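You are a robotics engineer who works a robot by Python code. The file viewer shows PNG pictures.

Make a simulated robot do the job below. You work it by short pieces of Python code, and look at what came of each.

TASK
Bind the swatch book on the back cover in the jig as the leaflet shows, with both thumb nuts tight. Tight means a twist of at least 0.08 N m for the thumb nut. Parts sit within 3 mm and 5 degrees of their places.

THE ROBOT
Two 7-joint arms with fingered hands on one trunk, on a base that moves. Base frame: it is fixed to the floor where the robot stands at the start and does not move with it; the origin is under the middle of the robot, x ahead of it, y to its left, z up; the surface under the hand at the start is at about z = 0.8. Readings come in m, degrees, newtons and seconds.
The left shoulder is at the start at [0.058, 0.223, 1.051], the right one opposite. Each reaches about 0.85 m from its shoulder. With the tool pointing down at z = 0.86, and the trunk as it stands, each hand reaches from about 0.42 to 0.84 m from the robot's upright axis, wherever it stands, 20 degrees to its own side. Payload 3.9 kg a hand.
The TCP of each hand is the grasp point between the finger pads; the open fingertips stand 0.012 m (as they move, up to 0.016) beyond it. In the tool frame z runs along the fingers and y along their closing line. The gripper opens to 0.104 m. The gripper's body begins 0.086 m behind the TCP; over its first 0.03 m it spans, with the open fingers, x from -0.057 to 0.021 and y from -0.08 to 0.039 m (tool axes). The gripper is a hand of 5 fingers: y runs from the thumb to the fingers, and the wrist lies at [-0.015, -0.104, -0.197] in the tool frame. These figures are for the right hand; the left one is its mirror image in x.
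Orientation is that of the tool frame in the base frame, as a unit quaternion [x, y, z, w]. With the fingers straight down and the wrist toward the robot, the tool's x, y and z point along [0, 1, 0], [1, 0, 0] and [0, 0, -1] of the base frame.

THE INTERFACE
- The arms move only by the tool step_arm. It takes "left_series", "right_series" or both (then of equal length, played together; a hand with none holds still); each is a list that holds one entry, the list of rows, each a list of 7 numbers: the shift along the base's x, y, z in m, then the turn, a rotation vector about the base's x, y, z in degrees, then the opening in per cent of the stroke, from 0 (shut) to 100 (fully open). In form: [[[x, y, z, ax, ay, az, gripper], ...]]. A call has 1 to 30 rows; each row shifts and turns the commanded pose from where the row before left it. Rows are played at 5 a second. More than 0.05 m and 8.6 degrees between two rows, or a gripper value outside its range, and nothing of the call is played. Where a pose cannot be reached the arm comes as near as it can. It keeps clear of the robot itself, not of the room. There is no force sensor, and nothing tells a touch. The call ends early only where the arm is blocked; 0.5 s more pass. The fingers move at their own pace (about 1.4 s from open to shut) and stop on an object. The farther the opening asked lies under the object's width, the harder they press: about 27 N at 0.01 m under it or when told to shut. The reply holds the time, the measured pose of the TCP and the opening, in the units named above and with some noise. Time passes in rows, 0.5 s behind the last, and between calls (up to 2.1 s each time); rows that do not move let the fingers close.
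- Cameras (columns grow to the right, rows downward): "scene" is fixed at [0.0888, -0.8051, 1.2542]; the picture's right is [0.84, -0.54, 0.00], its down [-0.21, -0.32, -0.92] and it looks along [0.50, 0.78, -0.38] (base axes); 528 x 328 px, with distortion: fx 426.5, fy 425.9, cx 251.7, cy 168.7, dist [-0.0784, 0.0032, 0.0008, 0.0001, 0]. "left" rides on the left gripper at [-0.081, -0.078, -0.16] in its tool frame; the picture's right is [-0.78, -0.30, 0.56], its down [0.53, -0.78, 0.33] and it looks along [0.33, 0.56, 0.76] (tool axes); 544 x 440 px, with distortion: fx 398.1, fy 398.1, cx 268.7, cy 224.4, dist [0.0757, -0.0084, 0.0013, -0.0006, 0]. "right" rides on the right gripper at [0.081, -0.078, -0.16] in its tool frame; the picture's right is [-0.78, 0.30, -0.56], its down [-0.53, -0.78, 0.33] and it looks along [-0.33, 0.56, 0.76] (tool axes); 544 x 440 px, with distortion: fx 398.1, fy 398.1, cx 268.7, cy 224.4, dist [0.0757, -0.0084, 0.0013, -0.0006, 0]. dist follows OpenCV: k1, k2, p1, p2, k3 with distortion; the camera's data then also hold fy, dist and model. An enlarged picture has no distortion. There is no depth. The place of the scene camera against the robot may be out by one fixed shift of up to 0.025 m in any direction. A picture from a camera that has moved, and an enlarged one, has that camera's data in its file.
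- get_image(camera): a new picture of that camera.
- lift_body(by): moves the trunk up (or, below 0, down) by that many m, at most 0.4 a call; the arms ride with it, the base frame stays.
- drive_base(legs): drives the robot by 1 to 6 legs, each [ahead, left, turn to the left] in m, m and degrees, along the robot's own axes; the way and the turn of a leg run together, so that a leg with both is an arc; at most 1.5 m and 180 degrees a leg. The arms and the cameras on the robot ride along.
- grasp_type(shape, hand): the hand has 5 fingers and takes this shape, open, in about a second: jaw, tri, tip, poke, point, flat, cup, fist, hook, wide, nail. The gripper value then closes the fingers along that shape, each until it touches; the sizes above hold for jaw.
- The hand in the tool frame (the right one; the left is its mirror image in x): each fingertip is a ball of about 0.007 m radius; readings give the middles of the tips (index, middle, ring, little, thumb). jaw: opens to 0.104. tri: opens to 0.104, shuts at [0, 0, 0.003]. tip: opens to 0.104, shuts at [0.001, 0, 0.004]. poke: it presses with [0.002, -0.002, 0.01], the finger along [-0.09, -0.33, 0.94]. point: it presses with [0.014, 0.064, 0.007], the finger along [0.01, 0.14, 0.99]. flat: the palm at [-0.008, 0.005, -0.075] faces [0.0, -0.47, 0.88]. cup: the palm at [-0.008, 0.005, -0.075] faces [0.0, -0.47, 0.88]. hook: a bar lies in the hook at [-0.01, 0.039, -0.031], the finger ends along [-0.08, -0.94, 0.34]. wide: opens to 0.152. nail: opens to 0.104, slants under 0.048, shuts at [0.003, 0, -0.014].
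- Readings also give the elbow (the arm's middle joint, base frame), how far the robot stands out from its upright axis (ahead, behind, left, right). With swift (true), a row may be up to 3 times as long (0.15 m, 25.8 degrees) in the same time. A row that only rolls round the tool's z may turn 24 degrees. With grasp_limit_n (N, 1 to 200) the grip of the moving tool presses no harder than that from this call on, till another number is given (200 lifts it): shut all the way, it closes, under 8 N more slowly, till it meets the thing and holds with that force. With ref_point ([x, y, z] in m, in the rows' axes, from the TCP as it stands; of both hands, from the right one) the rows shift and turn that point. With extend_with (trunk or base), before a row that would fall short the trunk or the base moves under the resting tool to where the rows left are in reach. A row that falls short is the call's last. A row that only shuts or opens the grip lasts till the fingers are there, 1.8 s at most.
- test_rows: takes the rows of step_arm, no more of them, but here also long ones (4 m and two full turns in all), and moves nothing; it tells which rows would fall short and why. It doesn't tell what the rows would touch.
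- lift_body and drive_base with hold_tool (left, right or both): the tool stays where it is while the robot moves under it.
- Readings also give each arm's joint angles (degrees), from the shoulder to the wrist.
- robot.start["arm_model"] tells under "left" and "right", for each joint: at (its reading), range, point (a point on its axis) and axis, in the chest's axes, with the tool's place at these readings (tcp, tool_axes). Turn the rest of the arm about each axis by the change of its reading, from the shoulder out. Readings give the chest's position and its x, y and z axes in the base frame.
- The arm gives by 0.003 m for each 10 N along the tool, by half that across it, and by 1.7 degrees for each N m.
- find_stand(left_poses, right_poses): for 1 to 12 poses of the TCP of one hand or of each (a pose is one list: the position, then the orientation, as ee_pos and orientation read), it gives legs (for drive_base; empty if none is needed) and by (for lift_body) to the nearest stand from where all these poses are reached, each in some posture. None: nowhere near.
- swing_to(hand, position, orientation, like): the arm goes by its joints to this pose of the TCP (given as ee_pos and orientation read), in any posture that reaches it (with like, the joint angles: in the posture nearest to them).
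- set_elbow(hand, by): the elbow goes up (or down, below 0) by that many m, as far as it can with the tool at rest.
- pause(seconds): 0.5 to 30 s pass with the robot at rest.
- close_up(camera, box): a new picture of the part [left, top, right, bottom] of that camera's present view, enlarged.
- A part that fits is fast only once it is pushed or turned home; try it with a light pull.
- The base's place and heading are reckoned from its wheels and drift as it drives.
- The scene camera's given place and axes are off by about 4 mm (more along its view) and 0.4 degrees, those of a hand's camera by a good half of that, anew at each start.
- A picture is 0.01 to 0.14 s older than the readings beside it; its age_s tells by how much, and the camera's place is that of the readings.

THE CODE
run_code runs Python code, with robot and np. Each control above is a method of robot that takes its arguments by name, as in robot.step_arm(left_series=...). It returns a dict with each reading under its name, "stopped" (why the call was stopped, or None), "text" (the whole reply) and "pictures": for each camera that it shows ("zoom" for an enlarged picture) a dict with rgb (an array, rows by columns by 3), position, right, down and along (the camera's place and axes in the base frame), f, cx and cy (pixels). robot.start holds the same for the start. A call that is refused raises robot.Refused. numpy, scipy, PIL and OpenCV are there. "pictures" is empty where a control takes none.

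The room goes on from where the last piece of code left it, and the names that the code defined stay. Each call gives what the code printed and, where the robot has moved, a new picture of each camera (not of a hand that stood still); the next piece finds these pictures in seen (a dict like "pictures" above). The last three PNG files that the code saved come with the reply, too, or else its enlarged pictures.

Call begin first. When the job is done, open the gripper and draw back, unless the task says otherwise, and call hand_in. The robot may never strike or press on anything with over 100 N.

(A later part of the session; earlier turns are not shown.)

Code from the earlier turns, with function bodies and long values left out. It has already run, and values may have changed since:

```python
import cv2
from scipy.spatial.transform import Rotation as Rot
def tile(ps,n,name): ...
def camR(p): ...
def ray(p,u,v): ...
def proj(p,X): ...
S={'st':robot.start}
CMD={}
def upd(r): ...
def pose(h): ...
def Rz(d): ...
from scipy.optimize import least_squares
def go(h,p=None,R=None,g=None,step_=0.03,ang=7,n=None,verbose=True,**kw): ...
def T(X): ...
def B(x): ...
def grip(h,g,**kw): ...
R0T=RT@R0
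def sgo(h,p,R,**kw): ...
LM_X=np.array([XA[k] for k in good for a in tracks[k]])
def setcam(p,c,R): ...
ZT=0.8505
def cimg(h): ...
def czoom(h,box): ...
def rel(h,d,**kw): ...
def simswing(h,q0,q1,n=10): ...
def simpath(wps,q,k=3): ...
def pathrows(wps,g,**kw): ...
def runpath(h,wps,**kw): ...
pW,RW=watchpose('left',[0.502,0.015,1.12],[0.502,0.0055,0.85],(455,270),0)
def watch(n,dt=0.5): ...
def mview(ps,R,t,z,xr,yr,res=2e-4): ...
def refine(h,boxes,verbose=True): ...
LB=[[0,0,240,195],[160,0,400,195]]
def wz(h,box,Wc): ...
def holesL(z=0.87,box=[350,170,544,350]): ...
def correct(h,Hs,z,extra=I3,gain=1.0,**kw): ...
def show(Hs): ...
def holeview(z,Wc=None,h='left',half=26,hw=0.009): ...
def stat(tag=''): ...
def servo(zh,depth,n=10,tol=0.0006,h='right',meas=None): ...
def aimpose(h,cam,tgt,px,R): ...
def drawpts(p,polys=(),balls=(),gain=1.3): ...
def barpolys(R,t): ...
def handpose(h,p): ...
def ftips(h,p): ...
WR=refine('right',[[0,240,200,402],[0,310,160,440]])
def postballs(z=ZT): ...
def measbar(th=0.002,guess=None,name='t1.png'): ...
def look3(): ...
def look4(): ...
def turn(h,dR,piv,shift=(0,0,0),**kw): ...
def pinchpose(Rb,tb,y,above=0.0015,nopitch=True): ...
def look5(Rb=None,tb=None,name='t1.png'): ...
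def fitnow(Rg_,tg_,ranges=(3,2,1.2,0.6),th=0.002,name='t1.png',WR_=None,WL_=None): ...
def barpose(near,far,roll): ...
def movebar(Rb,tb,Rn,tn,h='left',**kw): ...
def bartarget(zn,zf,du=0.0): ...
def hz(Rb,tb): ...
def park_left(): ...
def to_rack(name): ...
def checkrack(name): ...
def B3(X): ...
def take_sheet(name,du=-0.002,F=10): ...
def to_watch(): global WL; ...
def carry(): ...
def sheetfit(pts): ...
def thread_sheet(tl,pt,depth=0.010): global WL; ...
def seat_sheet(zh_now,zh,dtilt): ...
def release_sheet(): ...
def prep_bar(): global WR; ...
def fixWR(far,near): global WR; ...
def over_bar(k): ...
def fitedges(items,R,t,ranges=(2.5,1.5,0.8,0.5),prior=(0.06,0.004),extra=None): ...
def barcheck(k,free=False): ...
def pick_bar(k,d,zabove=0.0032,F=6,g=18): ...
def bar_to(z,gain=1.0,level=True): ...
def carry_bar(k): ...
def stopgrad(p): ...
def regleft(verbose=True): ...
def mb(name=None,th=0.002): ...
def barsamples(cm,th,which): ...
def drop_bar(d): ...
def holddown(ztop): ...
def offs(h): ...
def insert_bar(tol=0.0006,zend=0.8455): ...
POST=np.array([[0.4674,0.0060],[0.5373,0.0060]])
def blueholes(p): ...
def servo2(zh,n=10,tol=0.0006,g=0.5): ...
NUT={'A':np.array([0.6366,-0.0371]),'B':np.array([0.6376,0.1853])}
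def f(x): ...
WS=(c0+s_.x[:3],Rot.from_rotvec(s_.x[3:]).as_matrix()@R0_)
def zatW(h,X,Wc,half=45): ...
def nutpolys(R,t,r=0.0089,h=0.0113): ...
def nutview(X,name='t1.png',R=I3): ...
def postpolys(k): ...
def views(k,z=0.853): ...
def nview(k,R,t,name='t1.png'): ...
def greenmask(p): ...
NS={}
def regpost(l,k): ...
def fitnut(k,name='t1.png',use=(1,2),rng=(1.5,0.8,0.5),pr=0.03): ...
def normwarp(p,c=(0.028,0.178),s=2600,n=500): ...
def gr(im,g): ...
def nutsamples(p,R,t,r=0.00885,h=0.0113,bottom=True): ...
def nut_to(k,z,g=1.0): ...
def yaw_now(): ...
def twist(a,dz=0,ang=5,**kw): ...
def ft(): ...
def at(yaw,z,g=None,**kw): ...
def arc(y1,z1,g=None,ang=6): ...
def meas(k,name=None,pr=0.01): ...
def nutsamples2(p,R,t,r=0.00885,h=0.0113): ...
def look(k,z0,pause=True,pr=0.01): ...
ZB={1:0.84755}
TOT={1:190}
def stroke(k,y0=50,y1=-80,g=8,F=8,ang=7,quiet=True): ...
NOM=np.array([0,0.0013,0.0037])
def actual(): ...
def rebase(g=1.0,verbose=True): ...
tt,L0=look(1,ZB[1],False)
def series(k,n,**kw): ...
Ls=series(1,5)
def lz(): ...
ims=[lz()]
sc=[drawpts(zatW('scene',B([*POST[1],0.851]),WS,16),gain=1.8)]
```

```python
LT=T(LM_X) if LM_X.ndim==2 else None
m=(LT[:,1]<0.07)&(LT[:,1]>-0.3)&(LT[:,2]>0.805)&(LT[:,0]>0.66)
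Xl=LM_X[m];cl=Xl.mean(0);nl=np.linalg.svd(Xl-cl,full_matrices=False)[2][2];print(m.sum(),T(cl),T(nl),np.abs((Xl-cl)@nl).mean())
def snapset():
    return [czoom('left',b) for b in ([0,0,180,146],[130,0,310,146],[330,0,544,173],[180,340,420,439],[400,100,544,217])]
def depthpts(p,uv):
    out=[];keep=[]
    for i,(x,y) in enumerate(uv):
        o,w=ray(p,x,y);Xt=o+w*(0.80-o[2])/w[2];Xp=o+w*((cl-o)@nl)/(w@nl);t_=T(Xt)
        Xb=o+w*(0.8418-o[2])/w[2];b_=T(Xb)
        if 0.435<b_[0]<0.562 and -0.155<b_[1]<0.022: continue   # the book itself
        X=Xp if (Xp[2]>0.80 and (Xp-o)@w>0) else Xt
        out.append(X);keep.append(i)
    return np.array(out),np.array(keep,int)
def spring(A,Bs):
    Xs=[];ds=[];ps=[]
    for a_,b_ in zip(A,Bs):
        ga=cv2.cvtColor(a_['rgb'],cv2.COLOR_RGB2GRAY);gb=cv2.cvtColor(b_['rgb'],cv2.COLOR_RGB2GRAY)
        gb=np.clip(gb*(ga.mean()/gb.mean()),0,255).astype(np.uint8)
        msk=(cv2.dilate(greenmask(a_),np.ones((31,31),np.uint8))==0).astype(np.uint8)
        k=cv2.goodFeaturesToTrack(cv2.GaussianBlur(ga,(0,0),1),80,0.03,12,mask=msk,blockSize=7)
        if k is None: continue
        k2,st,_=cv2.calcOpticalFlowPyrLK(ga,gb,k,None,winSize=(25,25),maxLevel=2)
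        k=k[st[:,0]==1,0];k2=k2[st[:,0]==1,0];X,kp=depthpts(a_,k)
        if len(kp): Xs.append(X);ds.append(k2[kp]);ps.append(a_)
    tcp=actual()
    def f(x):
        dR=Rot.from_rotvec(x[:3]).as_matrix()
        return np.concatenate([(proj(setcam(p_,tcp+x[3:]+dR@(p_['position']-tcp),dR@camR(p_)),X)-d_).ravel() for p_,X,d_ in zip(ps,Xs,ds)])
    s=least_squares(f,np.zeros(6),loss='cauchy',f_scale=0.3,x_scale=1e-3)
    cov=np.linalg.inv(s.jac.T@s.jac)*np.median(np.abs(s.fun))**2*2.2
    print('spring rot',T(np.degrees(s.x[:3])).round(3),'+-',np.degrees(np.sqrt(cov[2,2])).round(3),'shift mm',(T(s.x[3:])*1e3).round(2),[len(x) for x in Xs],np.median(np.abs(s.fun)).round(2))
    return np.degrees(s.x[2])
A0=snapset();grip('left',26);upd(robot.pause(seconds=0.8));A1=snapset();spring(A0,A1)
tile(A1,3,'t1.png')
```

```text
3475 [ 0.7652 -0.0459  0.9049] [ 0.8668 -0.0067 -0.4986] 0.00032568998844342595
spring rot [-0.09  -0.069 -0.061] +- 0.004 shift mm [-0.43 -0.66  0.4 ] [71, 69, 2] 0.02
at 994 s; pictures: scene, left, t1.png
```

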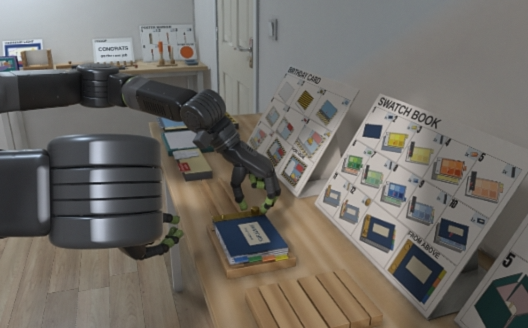

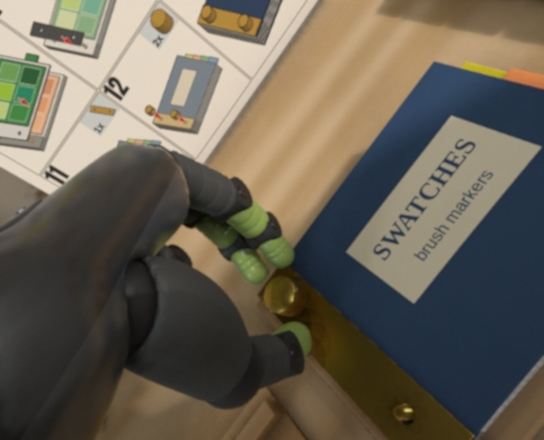

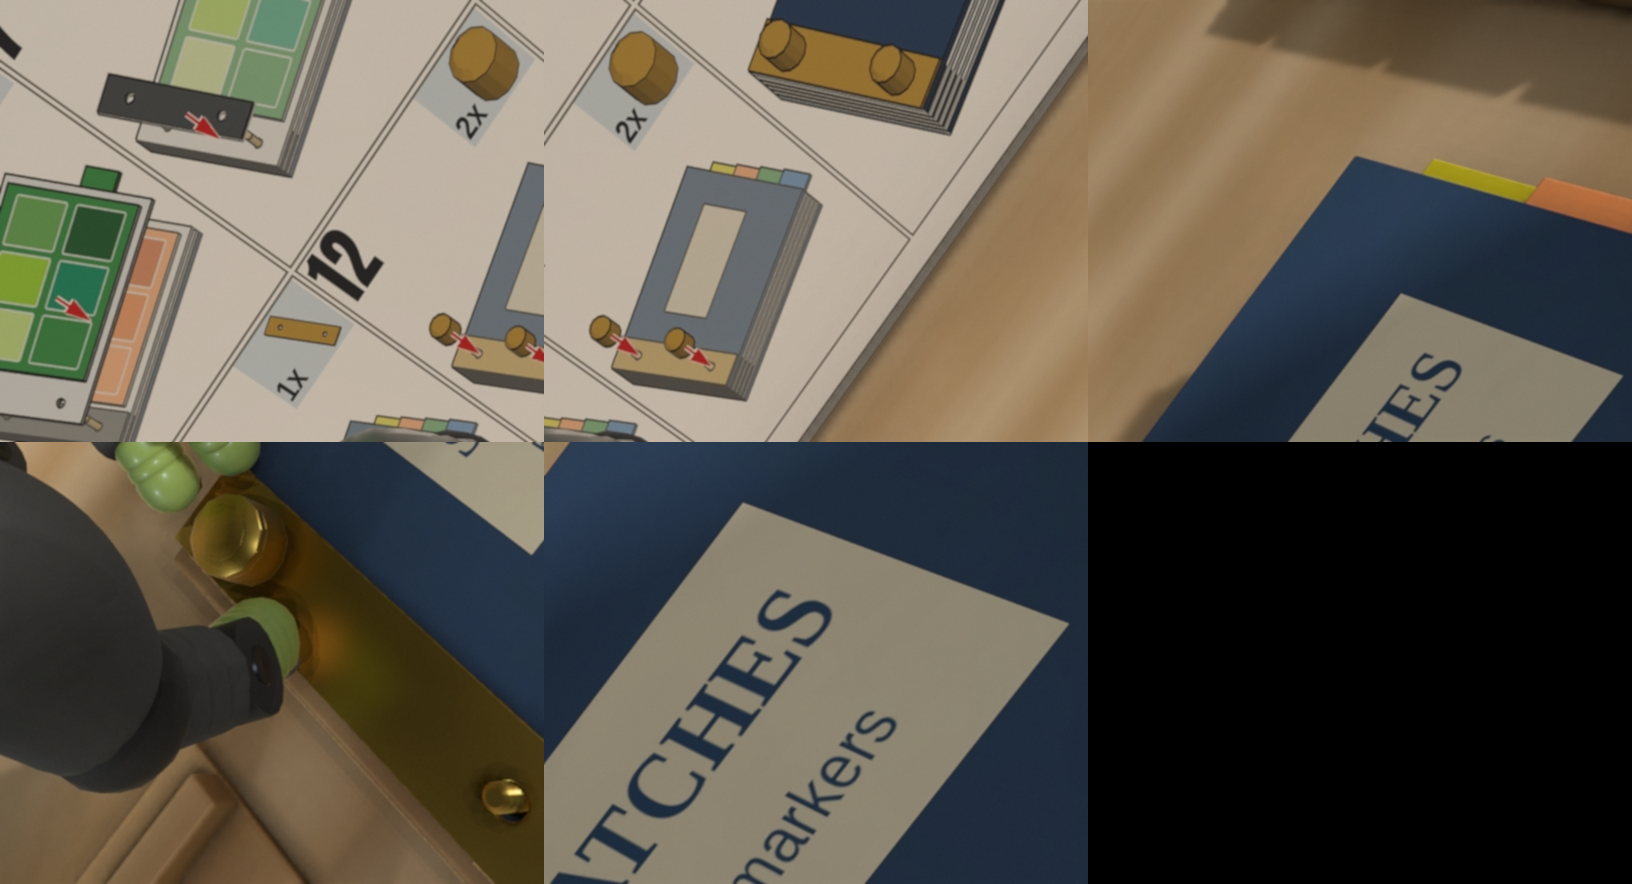

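```python
def facet(k,p=None,draw=False):
    p=p or czoom('left',[240,260,325,329]);t=B([POST[k][0],POST[k][1]-0.0007,ZB[k]])
    f=cv2.GaussianBlur(p['rgb'].astype(np.float32),(0,0),1.2)
    gx=cv2.Sobel(f,cv2.CV_32F,1,0)/8;gy=cv2.Sobel(f,cv2.CV_32F,0,1)/8
    ok=(greenmask(p)==0).astype(np.float32)
    Jxx=(gx*gx).sum(2);Jyy=(gy*gy).sum(2);Jxy=(gx*gy).sum(2);mag=np.sqrt(Jxx+Jyy)+1e-6;w=np.minimum(mag,5)/mag**2*ok
    C2=(Jxx-Jyy)*w;S2=2*Jxy*w
    cm=p['position']-t;a0=np.arctan2(cm[1],cm[0]);best=[];M=36
    for ph in np.arange(0,30,1.0):
        Tc=np.zeros(C2.shape,np.float32);Ts=Tc.copy();a=np.radians(ph+np.arange(13)*30);pl=[]
        for z,r,full in((0.0113,0.0090,True),(0.0001,0.0090,False)):
            P=proj(p,t+np.c_[r*np.cos(a),r*np.sin(a),np.full(13,z)])
            for i in range(12):
                if not full and np.cos((a[i]+a[i+1])/2-a0)<0.2: continue
                d=P[i+1]-P[i];th=np.arctan2(d[1],d[0])+np.pi/2;m=np.zeros(C2.shape,np.uint8)
                cv2.line(m,tuple(np.round(P[i]*16).astype(int)),tuple(np.round(P[i+1]*16).astype(int)),255,2,cv2.LINE_AA,4)
                Tc+=m/255*np.cos(2*th);Ts+=m/255*np.sin(2*th);pl.append(P[i:i+2])
        sc=cv2.matchTemplate(C2.astype(np.float32),Tc[M:-M,M:-M],cv2.TM_CCORR)+cv2.matchTemplate(S2.astype(np.float32),Ts[M:-M,M:-M],cv2.TM_CCORR)
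        y,x=np.unravel_index(sc.argmax(),sc.shape);best.append((sc.max(),ph,x-M,y-M,pl))
    s=np.array([b[0] for b in best]);ph=np.degrees(np.angle(((s-s.min())**2*np.exp(1j*np.radians(np.arange(30)*12))).sum()))/12%30
    b=best[int(round(ph))%30]
    if draw:
        im=np.clip(p['rgb']*1.6,0,255).astype(np.uint8).copy()
        for P in b[4]:
            for q in P+[b[2],b[3]]: cv2.circle(im,tuple(np.round(q).astype(int)),3,(255,0,0),-1)
        cv2.putText(im,'%.1f'%ph,(10,30),0,1,(255,255,255),2);return ph,im
    return ph
def tighten(k,F,y0=15,n=7,da=7,g=0,z=None):
    z=z or ZB[k]+0.0088
    arc(y0,z,ang=8);upd(robot.pause(seconds=0.5));rebase(0.5,False);arc(y0,z);upd(robot.pause(seconds=0.5))
    ph,im=facet(k,draw=True);phs=[ph];ims=[im]
    grip('left',g,grasp_limit_n=F);upd(robot.pause(seconds=0.6))
    ph,im=facet(k,draw=True);phs.append(ph);ims.append(im)
    for i in range(n):
        if not arc(y0-da*(i+1),z-0.0003,ang=3.5): break
        upd(robot.pause(seconds=0.5));ph,im=facet(k,draw=True);phs.append(ph);ims.append(im);print(round(ph,1),ft(),S['st']['left_opening'])
    A0=snapset();grip('left',26);upd(robot.pause(seconds=0.8));A1=snapset();spring(A0,A1)
    ph,im=facet(k,draw=True);phs.append(ph);ims.append(im)
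    d=(np.diff(phs)+15)%30-15;print('phase',np.round(phs,1),'steps',d.round(1),'sum',d.sum().round(1))
    tile([cv2.resize(x,(408,331)) for x in ims],4,'t1.png');return d
d=tighten(1,14)
```

```text
29.6 [[-8.7, 12.6, 4.5], [9.7, 10.9, 3.0], [-1.3, -11.5, 2.8]] 0.0105
29.5 [[-8.7, 12.6, 4.5], [9.9, 11.5, 2.7], [-2.6, -12.1, 3.1]] 0.0106
26.3 [[-8.4, 12.1, 3.8], [9.9, 11.5, 2.7], [-2.0, -11.9, 1.5]] 0.011
26.2 [[-9.4, 12.9, 3.9], [8.8, 9.2, 2.3], [5.8, -9.7, 2.1]] 0.0096
27.0 [[-9.4, 12.9, 3.9], [8.3, 8.4, 3.0], [2.4, -11.1, 2.0]] 0.0093
26.7 [[-9.4, 12.9, 3.9], [8.8, 7.9, 2.6], [-1.2, -12.4, 1.6]] 0.0093
25.7 [[-9.4, 13.8, 3.7], [9.0, 9.3, 3.0], [-1.7, -10.7, 2.0]] 0.0097
spring rot [-0.144  0.134 -0.142] +- 0.005 shift mm [-1.83 -3.18  0.67] [64, 49, 1, 3] 0.03
phase [28.7 29.3 29.6 29.5 26.3 26.2 27.  26.7 25.7 26. ] steps [ 0.7  0.3 -0.2 -3.1 -0.1  0.7 -0.3 -1.   0.4] sum -2.6
at 1012 s; pictures: scene, left, t1.png
```

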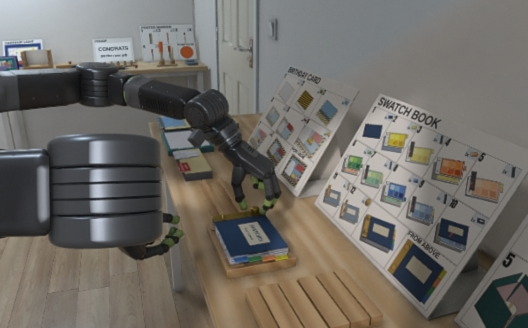

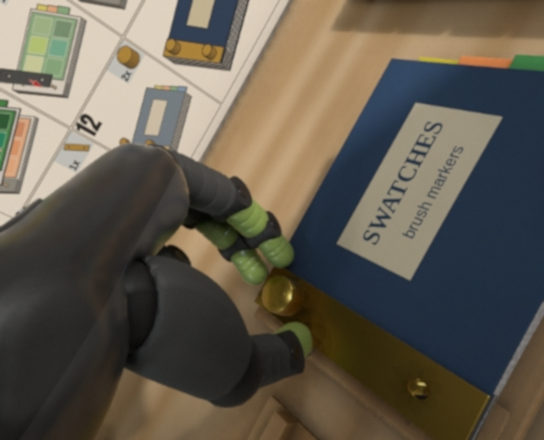

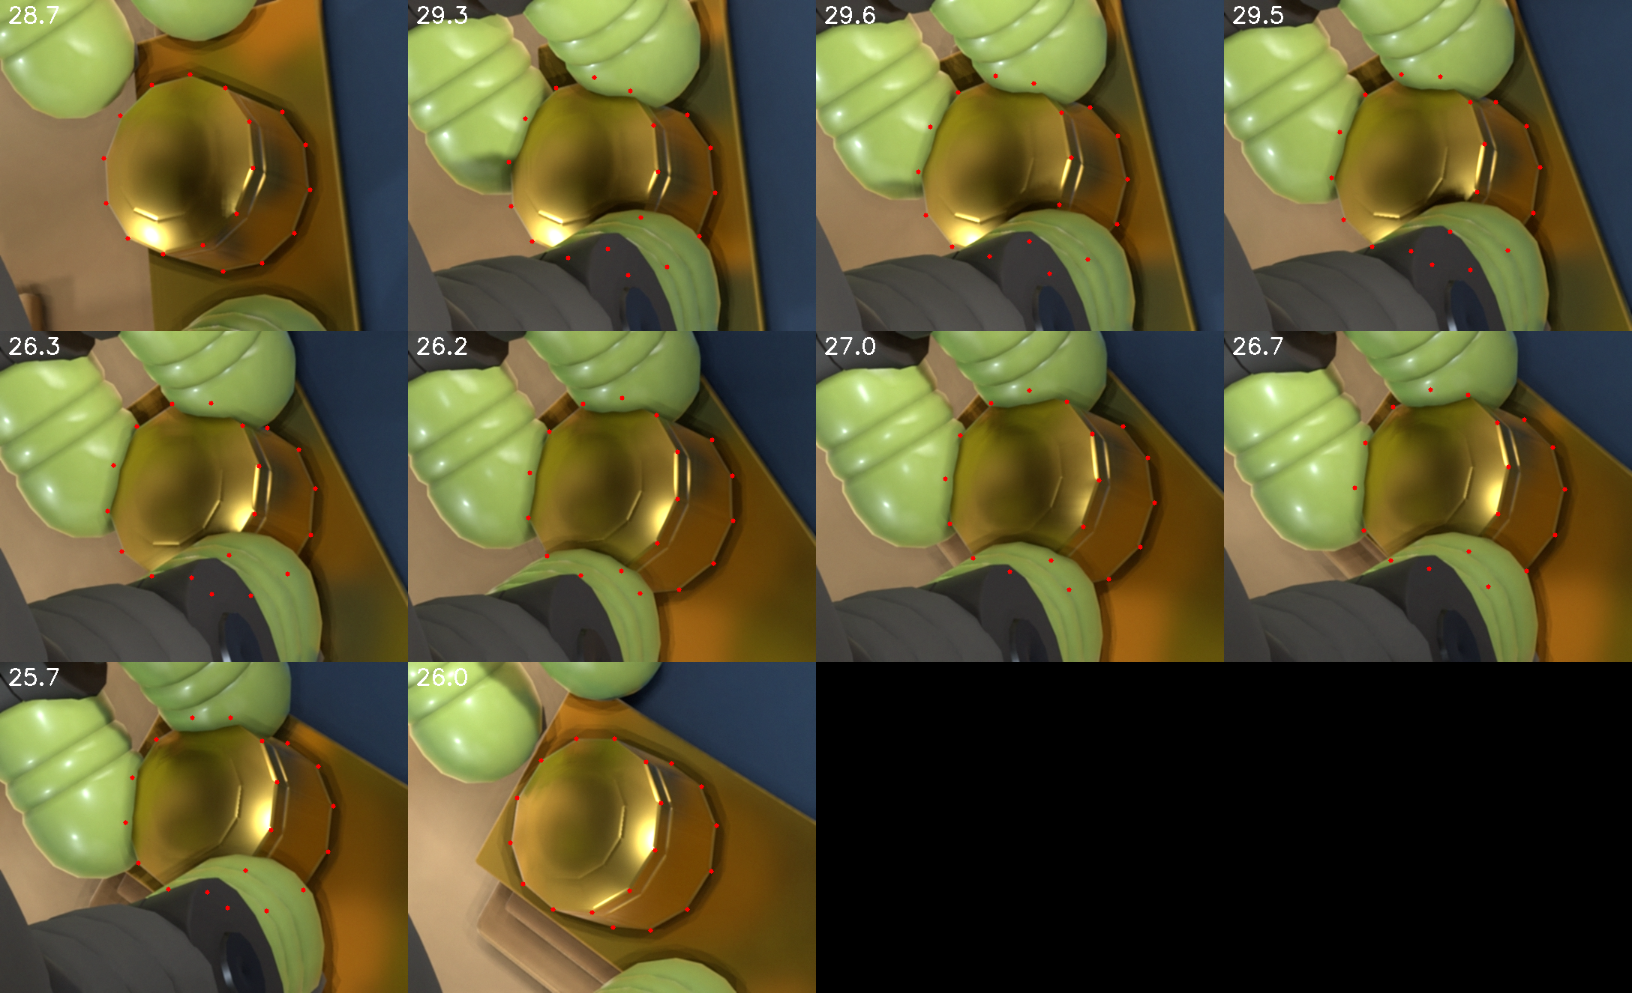

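```python
rel('left',[0,0,0.05],step_=0.01,verbose=False)
sgo('left',pW,RW);upd(robot.pause(seconds=0.5));WL=refine('left',LB)
tile(holeview(ZT,hw=0.012)+[drawpts(wz('right',[160,260,270,349],WR),gain=1.6),drawpts(wz('right',[40,90,170,195],WR),gain=1.6),drawpts(wz('scene',[200,190,300,280],WS),gain=1.6),drawpts(wz('left',[360,170,544,400],WL),gain=1.6)],3,'t1.png')
```

```text
left at [ 0.5331 -0.0529  0.9432] err [0.     0.0023 0.0039] [0.2 0.4 0.7] open 0.0284 q [101.7, 31.5, -90.5, 70.4, 84.0, -77.2, 41.3]
refine left 97 [ 0.08 -0.17 -0.31] [ 0.065 -0.03  -0.074] 0.26
at 1015 s; pictures: scene, left, t1.png
```

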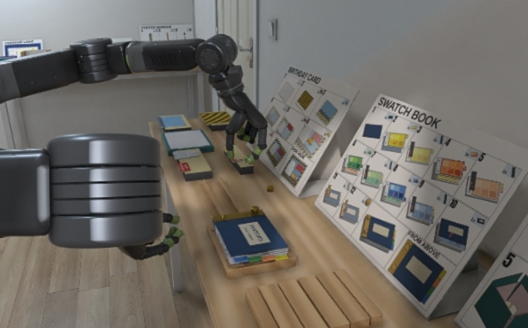

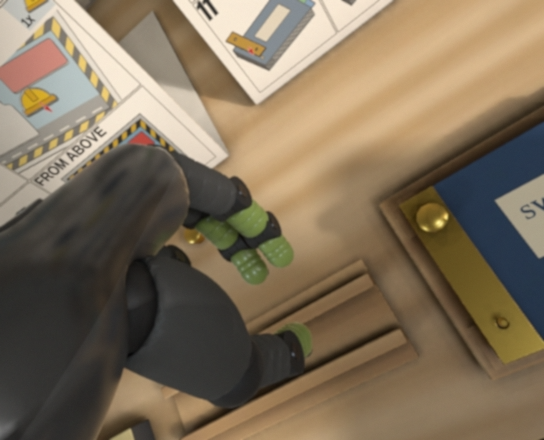

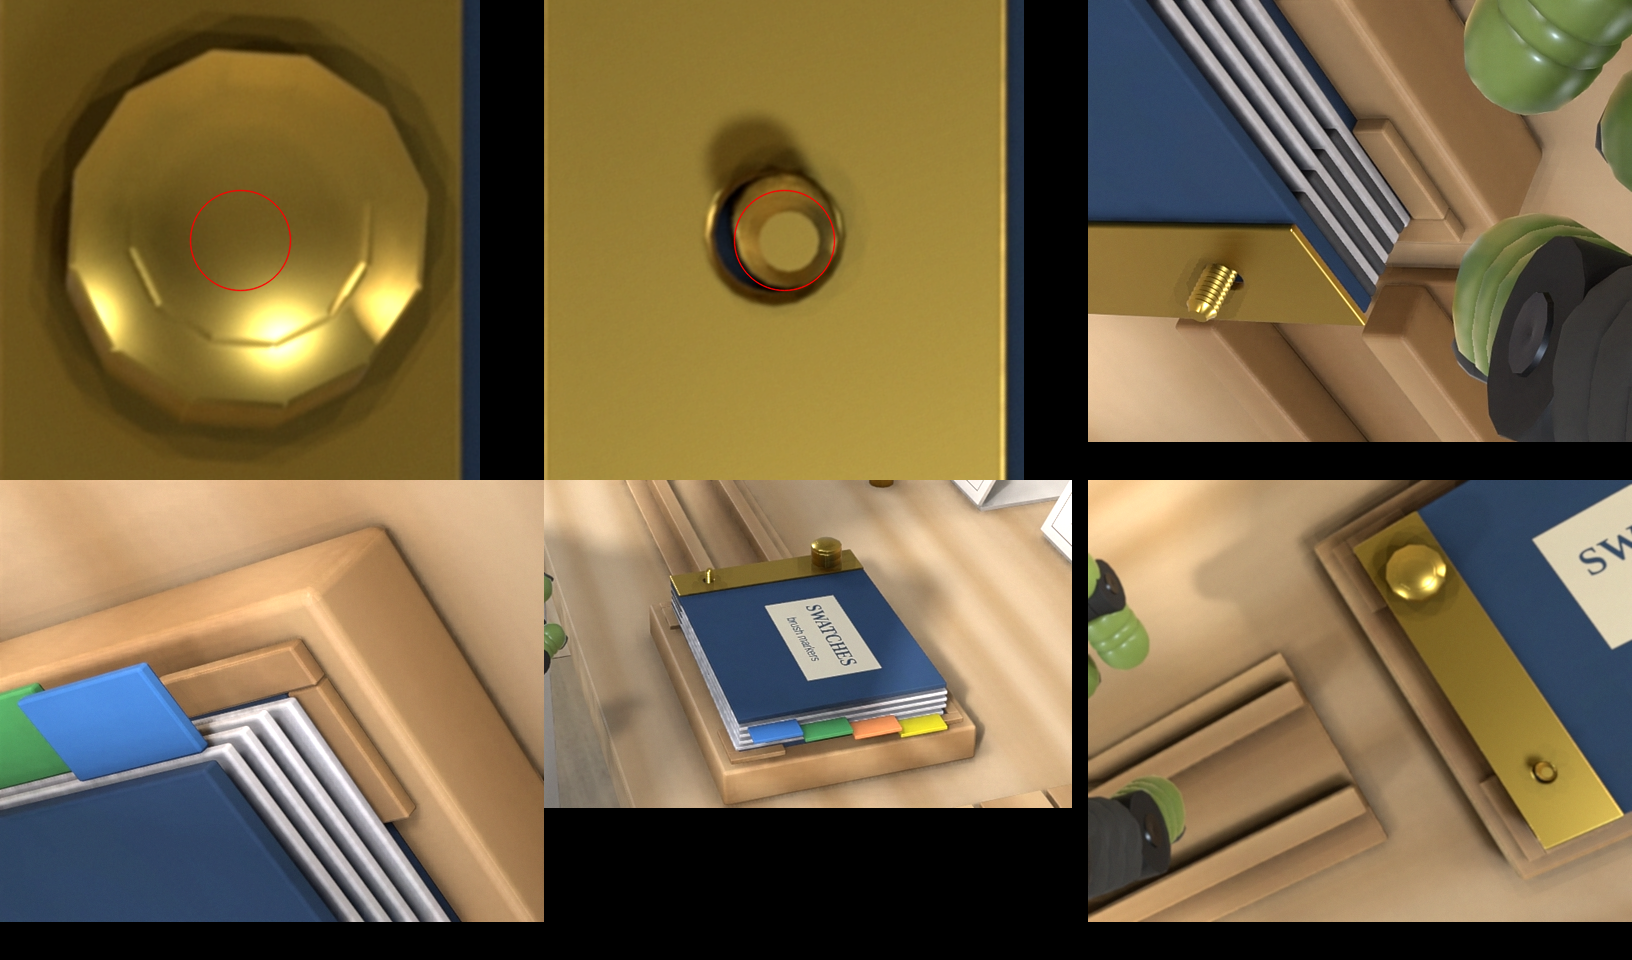

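```python
def tighten(k,F,y0=10,n=5,da=5,g=5,z=None,name='t1.png'):
    z=z or ZB[k]+0.0088
    arc(y0,z,ang=8);upd(robot.pause(seconds=0.5));rebase(0.5);arc(y0,z);upd(robot.pause(seconds=0.5))
    def sc(): return cv2.resize(drawpts(zatW('scene',B([*POST[k],0.845]),WS,24),gain=1.8),(408,253))
    ph,im=facet(k,draw=True);phs=[ph];ims=[cv2.resize(im,(408,331))];ss=[sc()]
    grip('left',g,grasp_limit_n=F);upd(robot.pause(seconds=0.6))
    ph,im=facet(k,draw=True);phs.append(ph);ims.append(cv2.resize(im,(408,331)));ss.append(sc());print(round(ph,1),ft(),S['st']['left_opening'],T(actual()))
    for i in range(n):
        if not arc(y0-da*(i+1),z,ang=2.6): break
        upd(robot.pause(seconds=0.5));ph,im=facet(k,draw=True);phs.append(ph);ims.append(cv2.resize(im,(408,331)));ss.append(sc());print(round(ph,1),ft(),S['st']['left_opening'],T(actual()))
        if abs(ft()[2][0])>5: break
    A0=snapset();grip('left',26);upd(robot.pause(seconds=0.8));A1=snapset();spring(A0,A1)
    ph,im=facet(k,draw=True);phs.append(ph);ims.append(cv2.resize(im,(408,331)));ss.append(sc())
    d=(np.diff(phs)+15)%30-15;print('phase',np.round(phs,1),'steps',d.round(1),'sum',d.sum().round(1))
    tile([np.vstack([a_,b_]) for a_,b_ in zip(ims,ss)],4,name);return d
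sgo('left',B([0.5345,0.0035,0.90]),Rz(10)@R0T,g=26)
r=upd(robot.set_elbow(hand='left',by=-0.04));upd(robot.pause(seconds=0.5))
CMD['left']=(CMD['left'][0],pose('left')[1]);rebase();go('left',None,Rz(10)@R0T,verbose=False)
at(10,0.870,step_=0.01);upd(robot.pause(seconds=0.5));rebase(0.7);at(10,0.860,step_=0.004);upd(robot.pause(seconds=0.5))
print(np.degrees(Rot.from_matrix(pose('left')[1]@CMD['left'][1].T).as_rotvec()))
tt,L=look(1,ZB[1],False);tile(L,3,'t1.png');print(T(actual()))
```

```text
left at [ 0.5177 -0.1349  0.9037] err [0.0005 0.0001 0.0037] [-0.1  0.1  0.7] open 0.0284 q [100.9, 23.9, -98.5, 83.9, 59.4, -73.5, 77.6]
rebase [ 0.8 -0.1  1. ] elbow z 1.0927
rebase [-0.6  1.  -1.3] elbow z 1.075
[0.2535 0.2322 0.218 ]
fit (97, 0.112) err [-0.2 -0.6] zbot 0.84452 lean [0.6 0.4]
[0.5338 0.0058 0.8644]
at 1022 s; pictures: scene, left, t1.png
```

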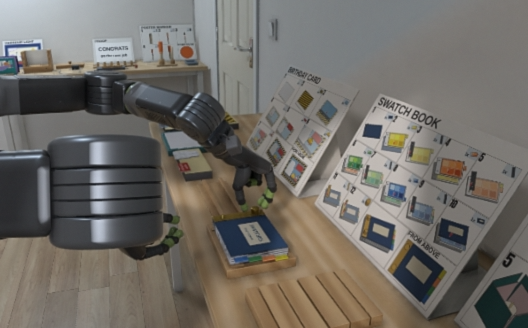

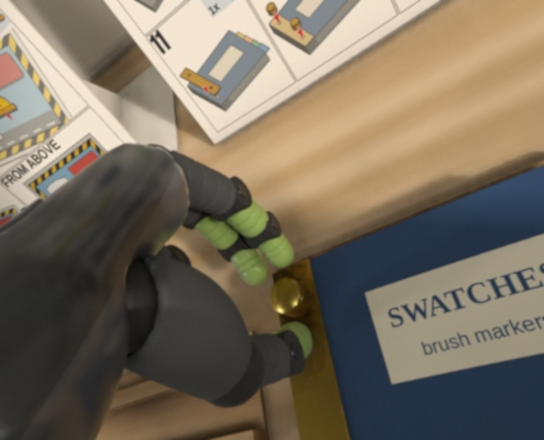

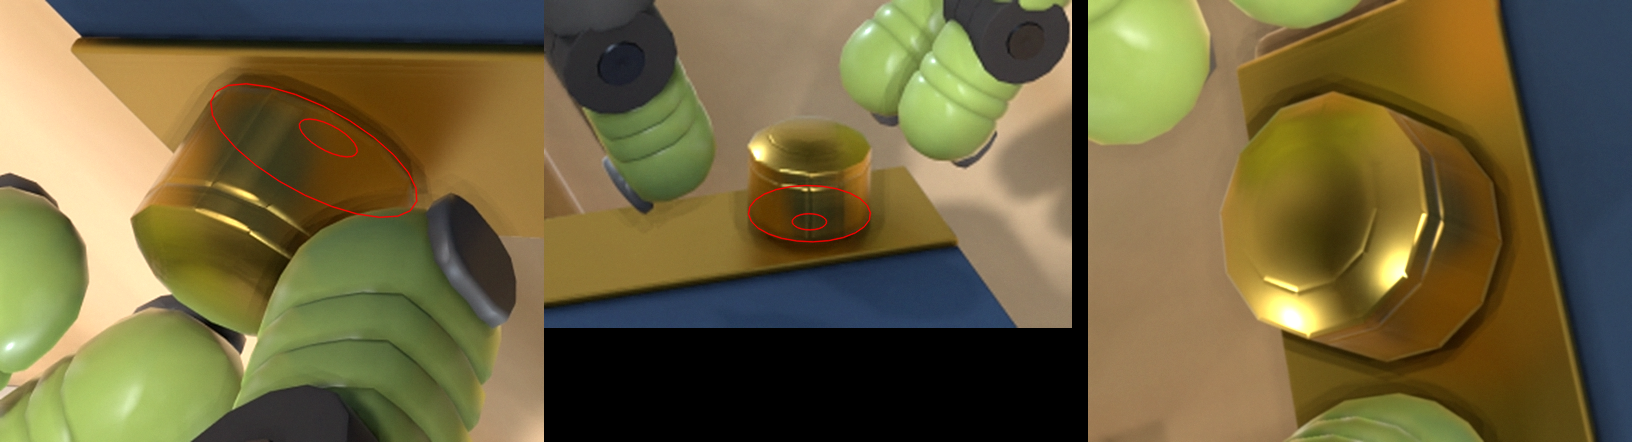

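```python
PIV=np.array([0.5364,0.0029]);ZB[1]=0.8445
d=tighten(1,200,y0=5,n=6,da=5,g=5,z=0.8530)
```

```text
rebase [-1.7 -0.2  1.7] elbow z 1.0689
26.3 [[-8.0, 11.7, 2.7], [8.2, 13.3, 4.1], [-1.1, -10.3, 2.5]] 0.0136 [0.5351 0.0053 0.8562]
26.1 [[-7.7, 11.3, 3.4], [8.9, 12.7, 3.5], [-2.5, -11.4, 2.4]] 0.013 [0.5357 0.0059 0.856 ]
24.6 [[-9.5, 11.0, 2.5], [9.7, 12.8, 3.3], [-1.5, -11.5, 1.8]] 0.0129 [0.5357 0.0058 0.8569]
23.4 [[-7.7, 11.8, 3.0], [9.7, 12.8, 3.3], [-2.3, -10.6, 2.7]] 0.0131 [0.5354 0.0051 0.8573]
23.4 [[-7.8, 11.2, 3.2], [8.9, 12.6, 2.9], [-2.8, -11.2, 2.1]] 0.0133 [0.5346 0.0057 0.8557]
20.0 [[-7.8, 11.2, 3.2], [10.1, 13.4, 2.7], [-1.2, -10.8, 1.6]] 0.0132 [0.5343 0.0055 0.8569]
17.4 [[-8.9, 8.7, 3.2], [8.1, 8.3, 3.7], [9.0, 4.5, -3.4]] 0.0052 [0.5384 0.0059 0.8593]
spring rot [0.099 0.412 0.039] +- 0.006 shift mm [-4.    0.37 -3.9 ] [65, 65, 2, 1] 0.03
phase [26.5 26.3 26.1 24.6 23.4 23.4 20.  17.4 17. ] steps [-0.2 -0.2 -1.5 -1.1 -0.1 -3.4 -2.6 -0.4] sum -9.5
at 1039 s; pictures: scene, left, t1.png
```

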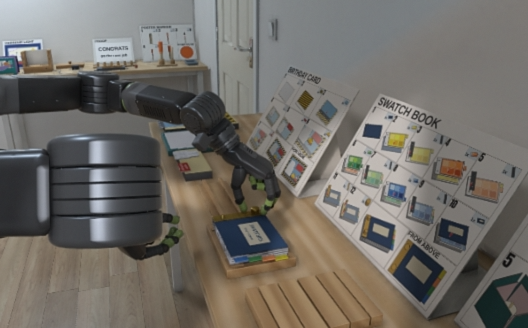

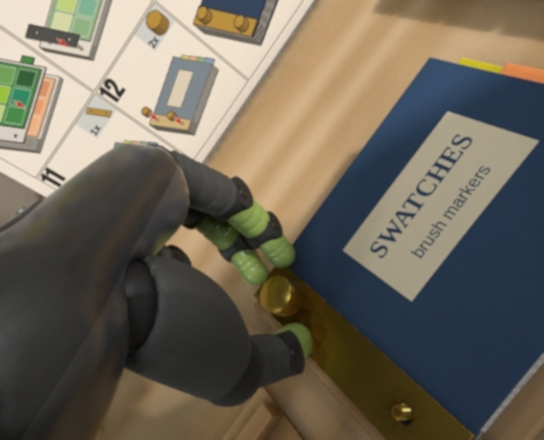

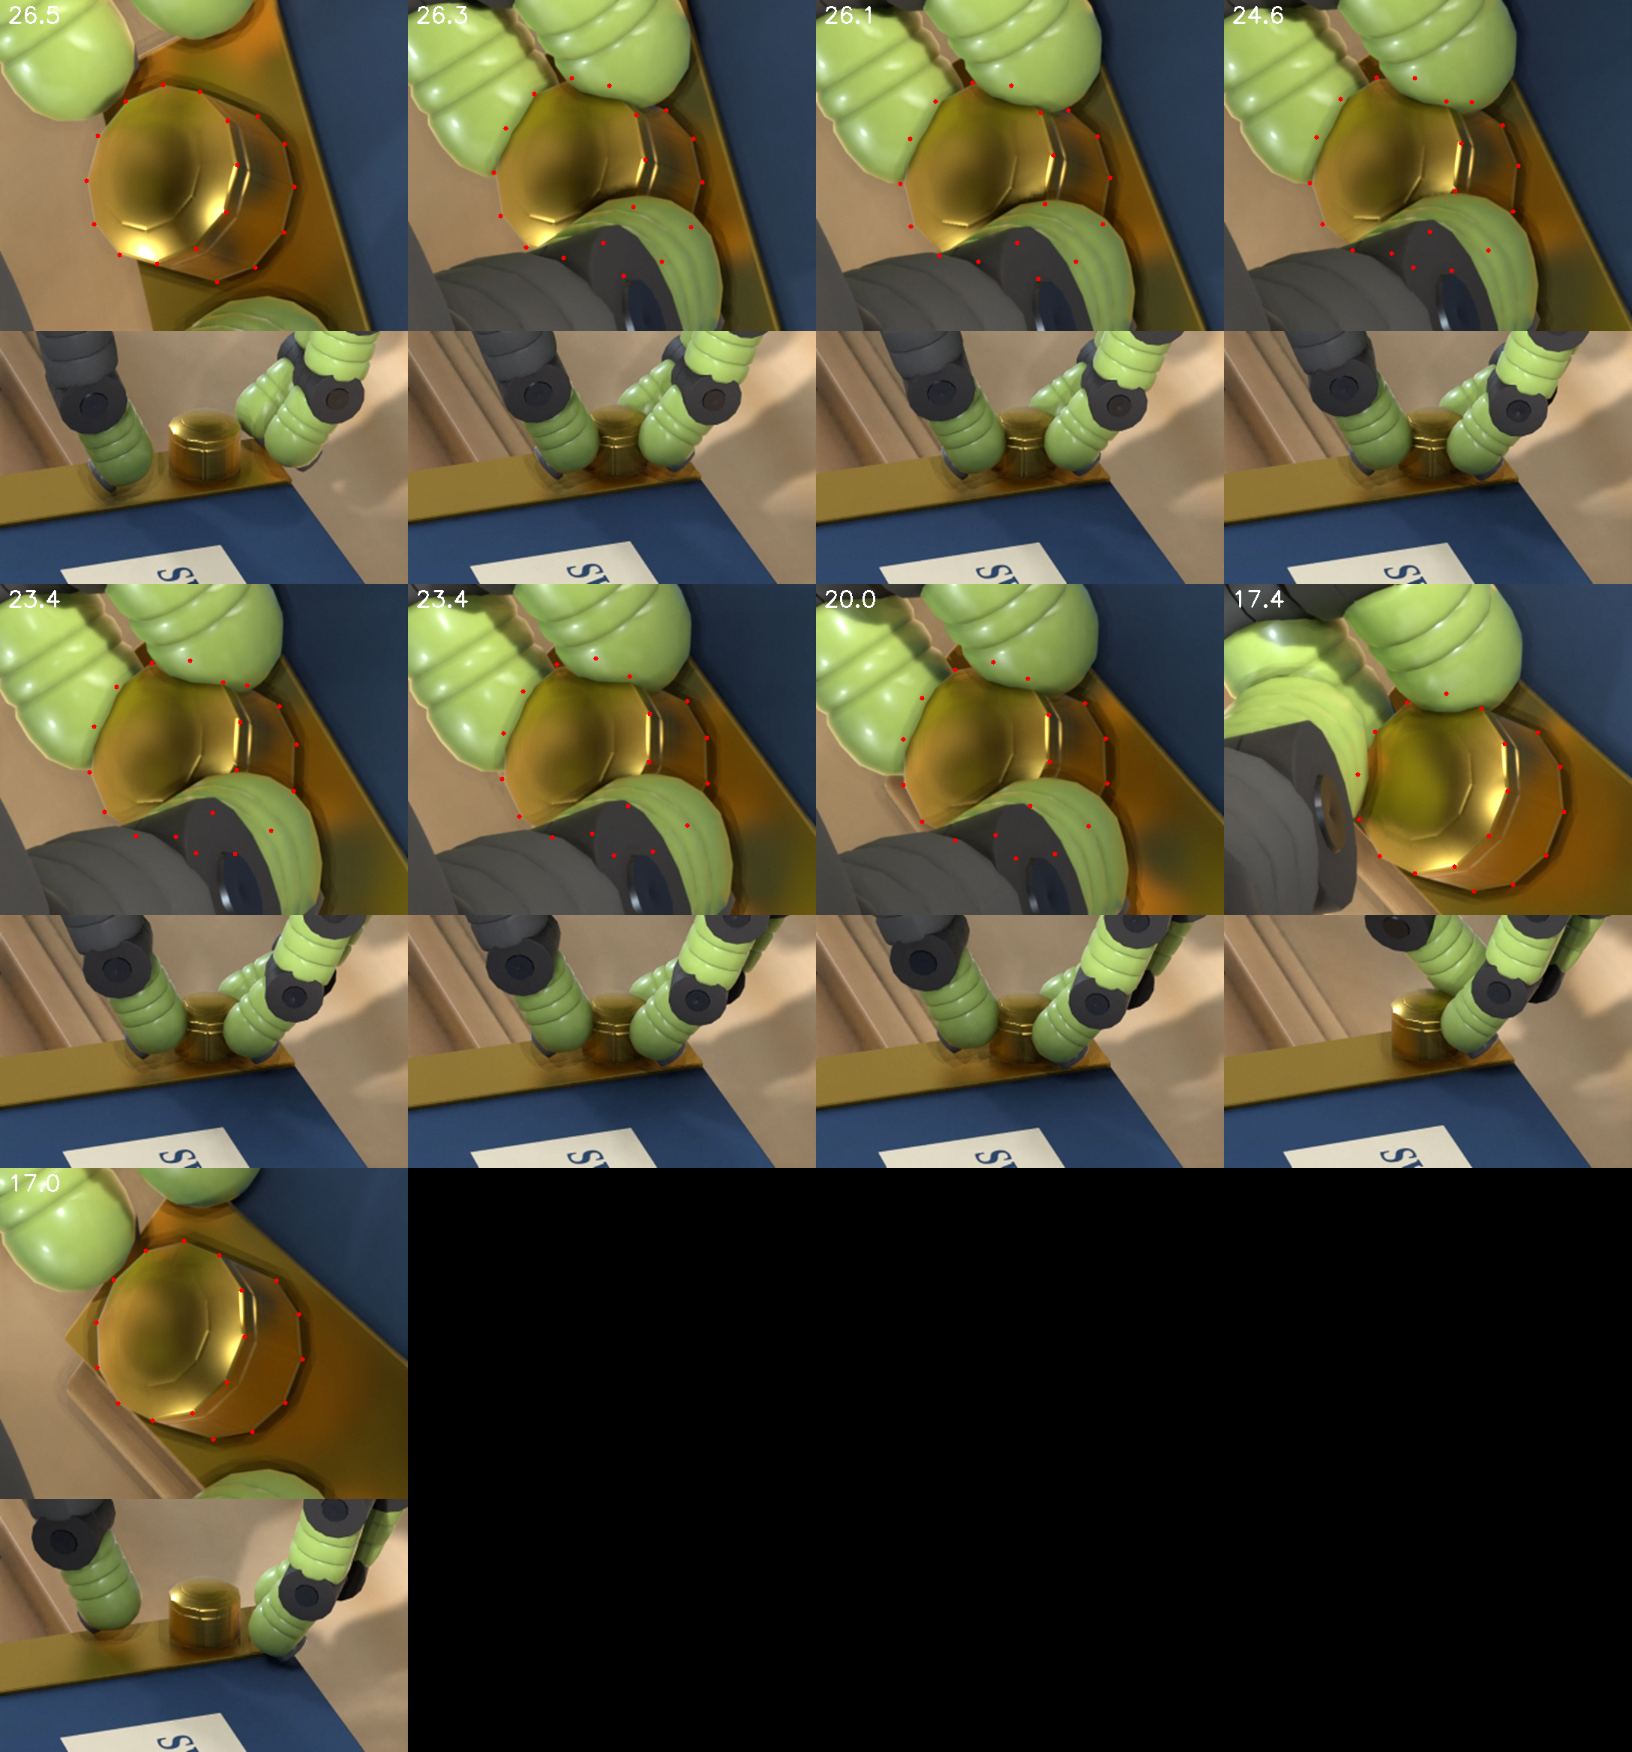

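```python
rel('left',[0,0,0.05],step_=0.01,verbose=False);upd(robot.pause(seconds=0.5));rebase(1.0)
grip('left',34)
sgo('left',B([0.59,0.12,0.915]),R0T)
sgo('left',B([NUT['B'][0]-0.001,NUT['B'][1]-0.001,0.88]),R0T)
go('left',B([NUT['B'][0]-0.001,NUT['B'][1]-0.0015,0.830]),R0T,step_=0.012);upd(robot.pause(seconds=0.5))
ims=nutview(B([*NUT['B'],0.80]))
```

```text
rebase [ 0.1  1.2 -0. ] elbow z 1.0904
left at [ 0.603  -0.036   0.9189] err [0.002  0.0008 0.0039] [-0.   0.3  0. ] open 0.0348 q [92.8, 34.5, -83.2, 72.0, 62.6, -65.2, 42.0]
left at [0.6643 0.0143 0.8825] err [0.0017 0.001  0.0025] [-0.1  0.2  0. ] open 0.0348 q [89.6, 31.0, -82.1, 51.5, 68.5, -56.2, 24.8]
left at [0.6629 0.0127 0.8328] err [ 0.0004 -0.0001  0.0028] [-0.1  0.2  0. ] open 0.0348 q [84.9, 30.3, -82.0, 50.3, 66.3, -51.6, 25.7]
hand [0.6366 0.1844 0.8336] cmd [0.6366 0.1838 0.83  ] tips [[0.6608, 0.175, 0.8296], [0.6613, 0.1941, 0.8296], [0.6109, 0.1846, 0.8304]] open 0.0348
at 1047 s; pictures: scene, left, t1.png
```

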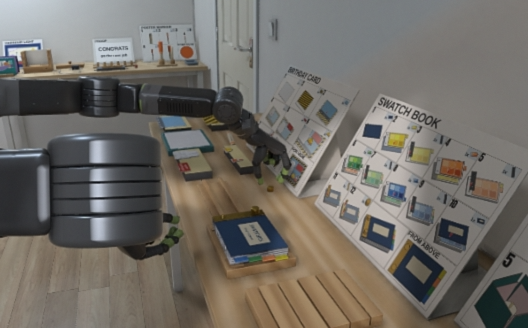

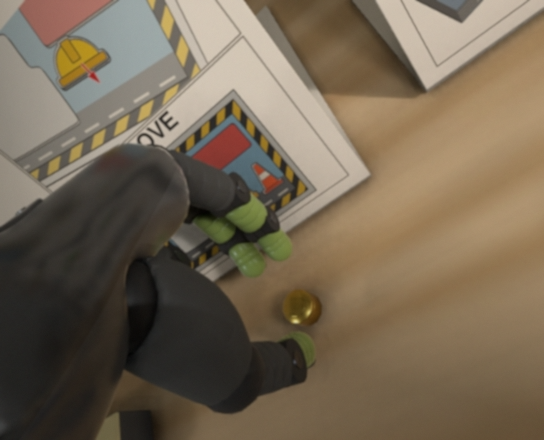

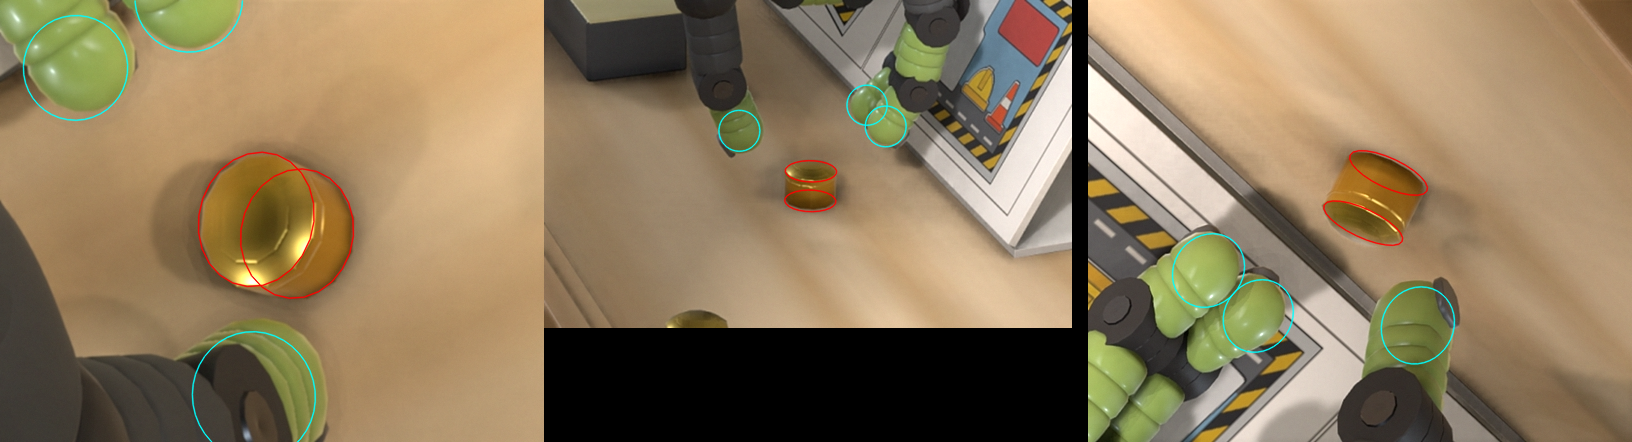

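```python
rel('left',[-0.0003,0.0007,-0.012],g=28,step_=0.004,verbose=False)
rel('left',[0,0,-0.0068],step_=0.002);upd(robot.pause(seconds=0.5))
ims=nutview(B([*NUT['B'],0.80]))
tile([drawpts(zatW('scene',B([*NUT['B'],0.81]),WS,20),gain=1.8)],1,'t2.png')
```

```text
left at [0.661  0.0141 0.8145] err [-0.0014  0.0006  0.0033] [-0.   0.3  0. ] open 0.0304 q [84.2, 30.1, -84.7, 49.5, 67.4, -48.9, 26.3]
hand [0.6354 0.1856 0.8149] cmd [0.6363 0.1845 0.8112] tips [[0.6578, 0.1767, 0.8108], [0.6566, 0.1941, 0.8109], [0.6132, 0.1863, 0.8116]] open 0.0304
at 1049 s; pictures: scene, left, t1.png, t2.png
```

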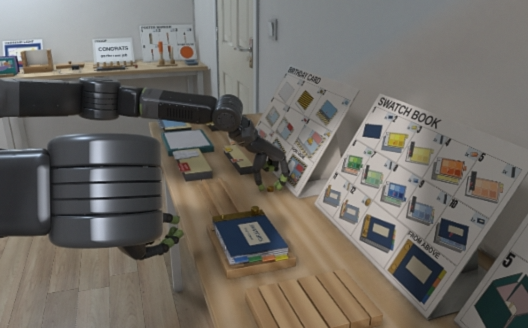

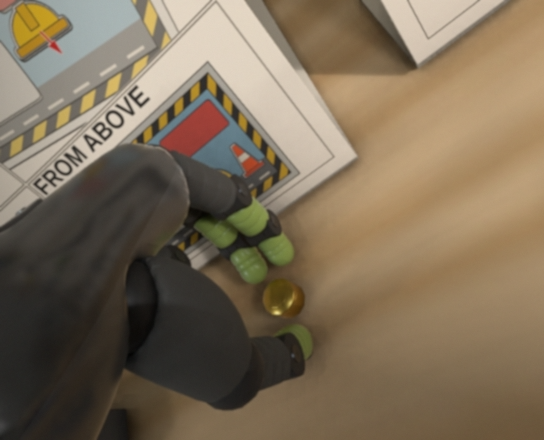

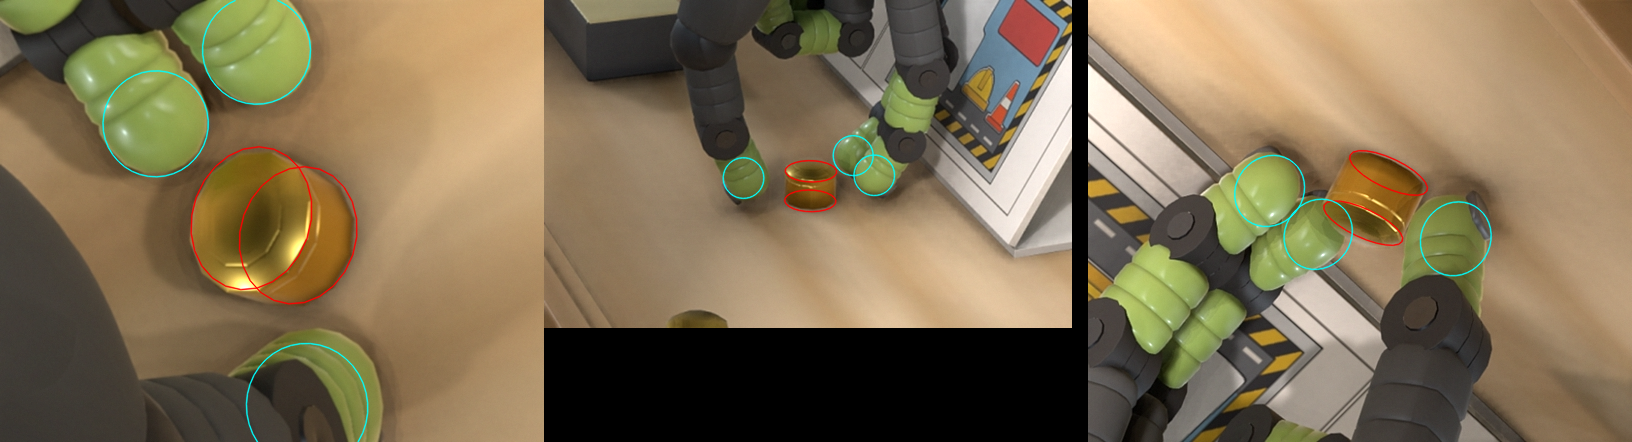

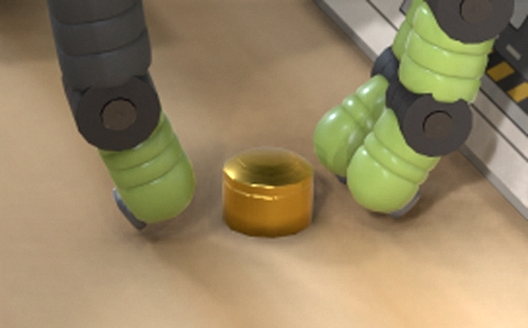

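```python
rel('left',[0.0008,-0.0003,-0.0012],n=2,verbose=False);upd(robot.pause(seconds=0.5))
grip('left',20,grasp_limit_n=7);grip('left',10);r=upd(robot.pause(seconds=1.0));print(r['left_opening'],ft(),T(actual()))
i1=drawpts(zatW('scene',B([*NUT['B'],0.81]),WS,20),gain=1.8)
rel('left',[0,0,0.006],step_=0.002,verbose=False);r=upd(robot.pause(seconds=1.0));print(r['left_opening'],ft())
lB0=czoom('left',[235,255,325,335])
tile([i1,drawpts(zatW('scene',B([*NUT['B'],0.81]),WS,20),gain=1.8),drawpts(lB0,gain=1.5),drawpts(zatW('right',B([*NUT['B'],0.812]),WR,30),gain=1.5)],2,'t2.png')
```

```text
0.0131 [[-8.2, 13.1, 4.3], [8.8, 12.6, 3.0], [0.4, -12.0, 3.2]] [0.6372 0.1852 0.8142]
0.0131 [[-8.2, 13.1, 4.3], [8.8, 12.6, 3.0], [0.4, -12.0, 3.2]]
at 1057 s; pictures: scene, left, t2.png
```

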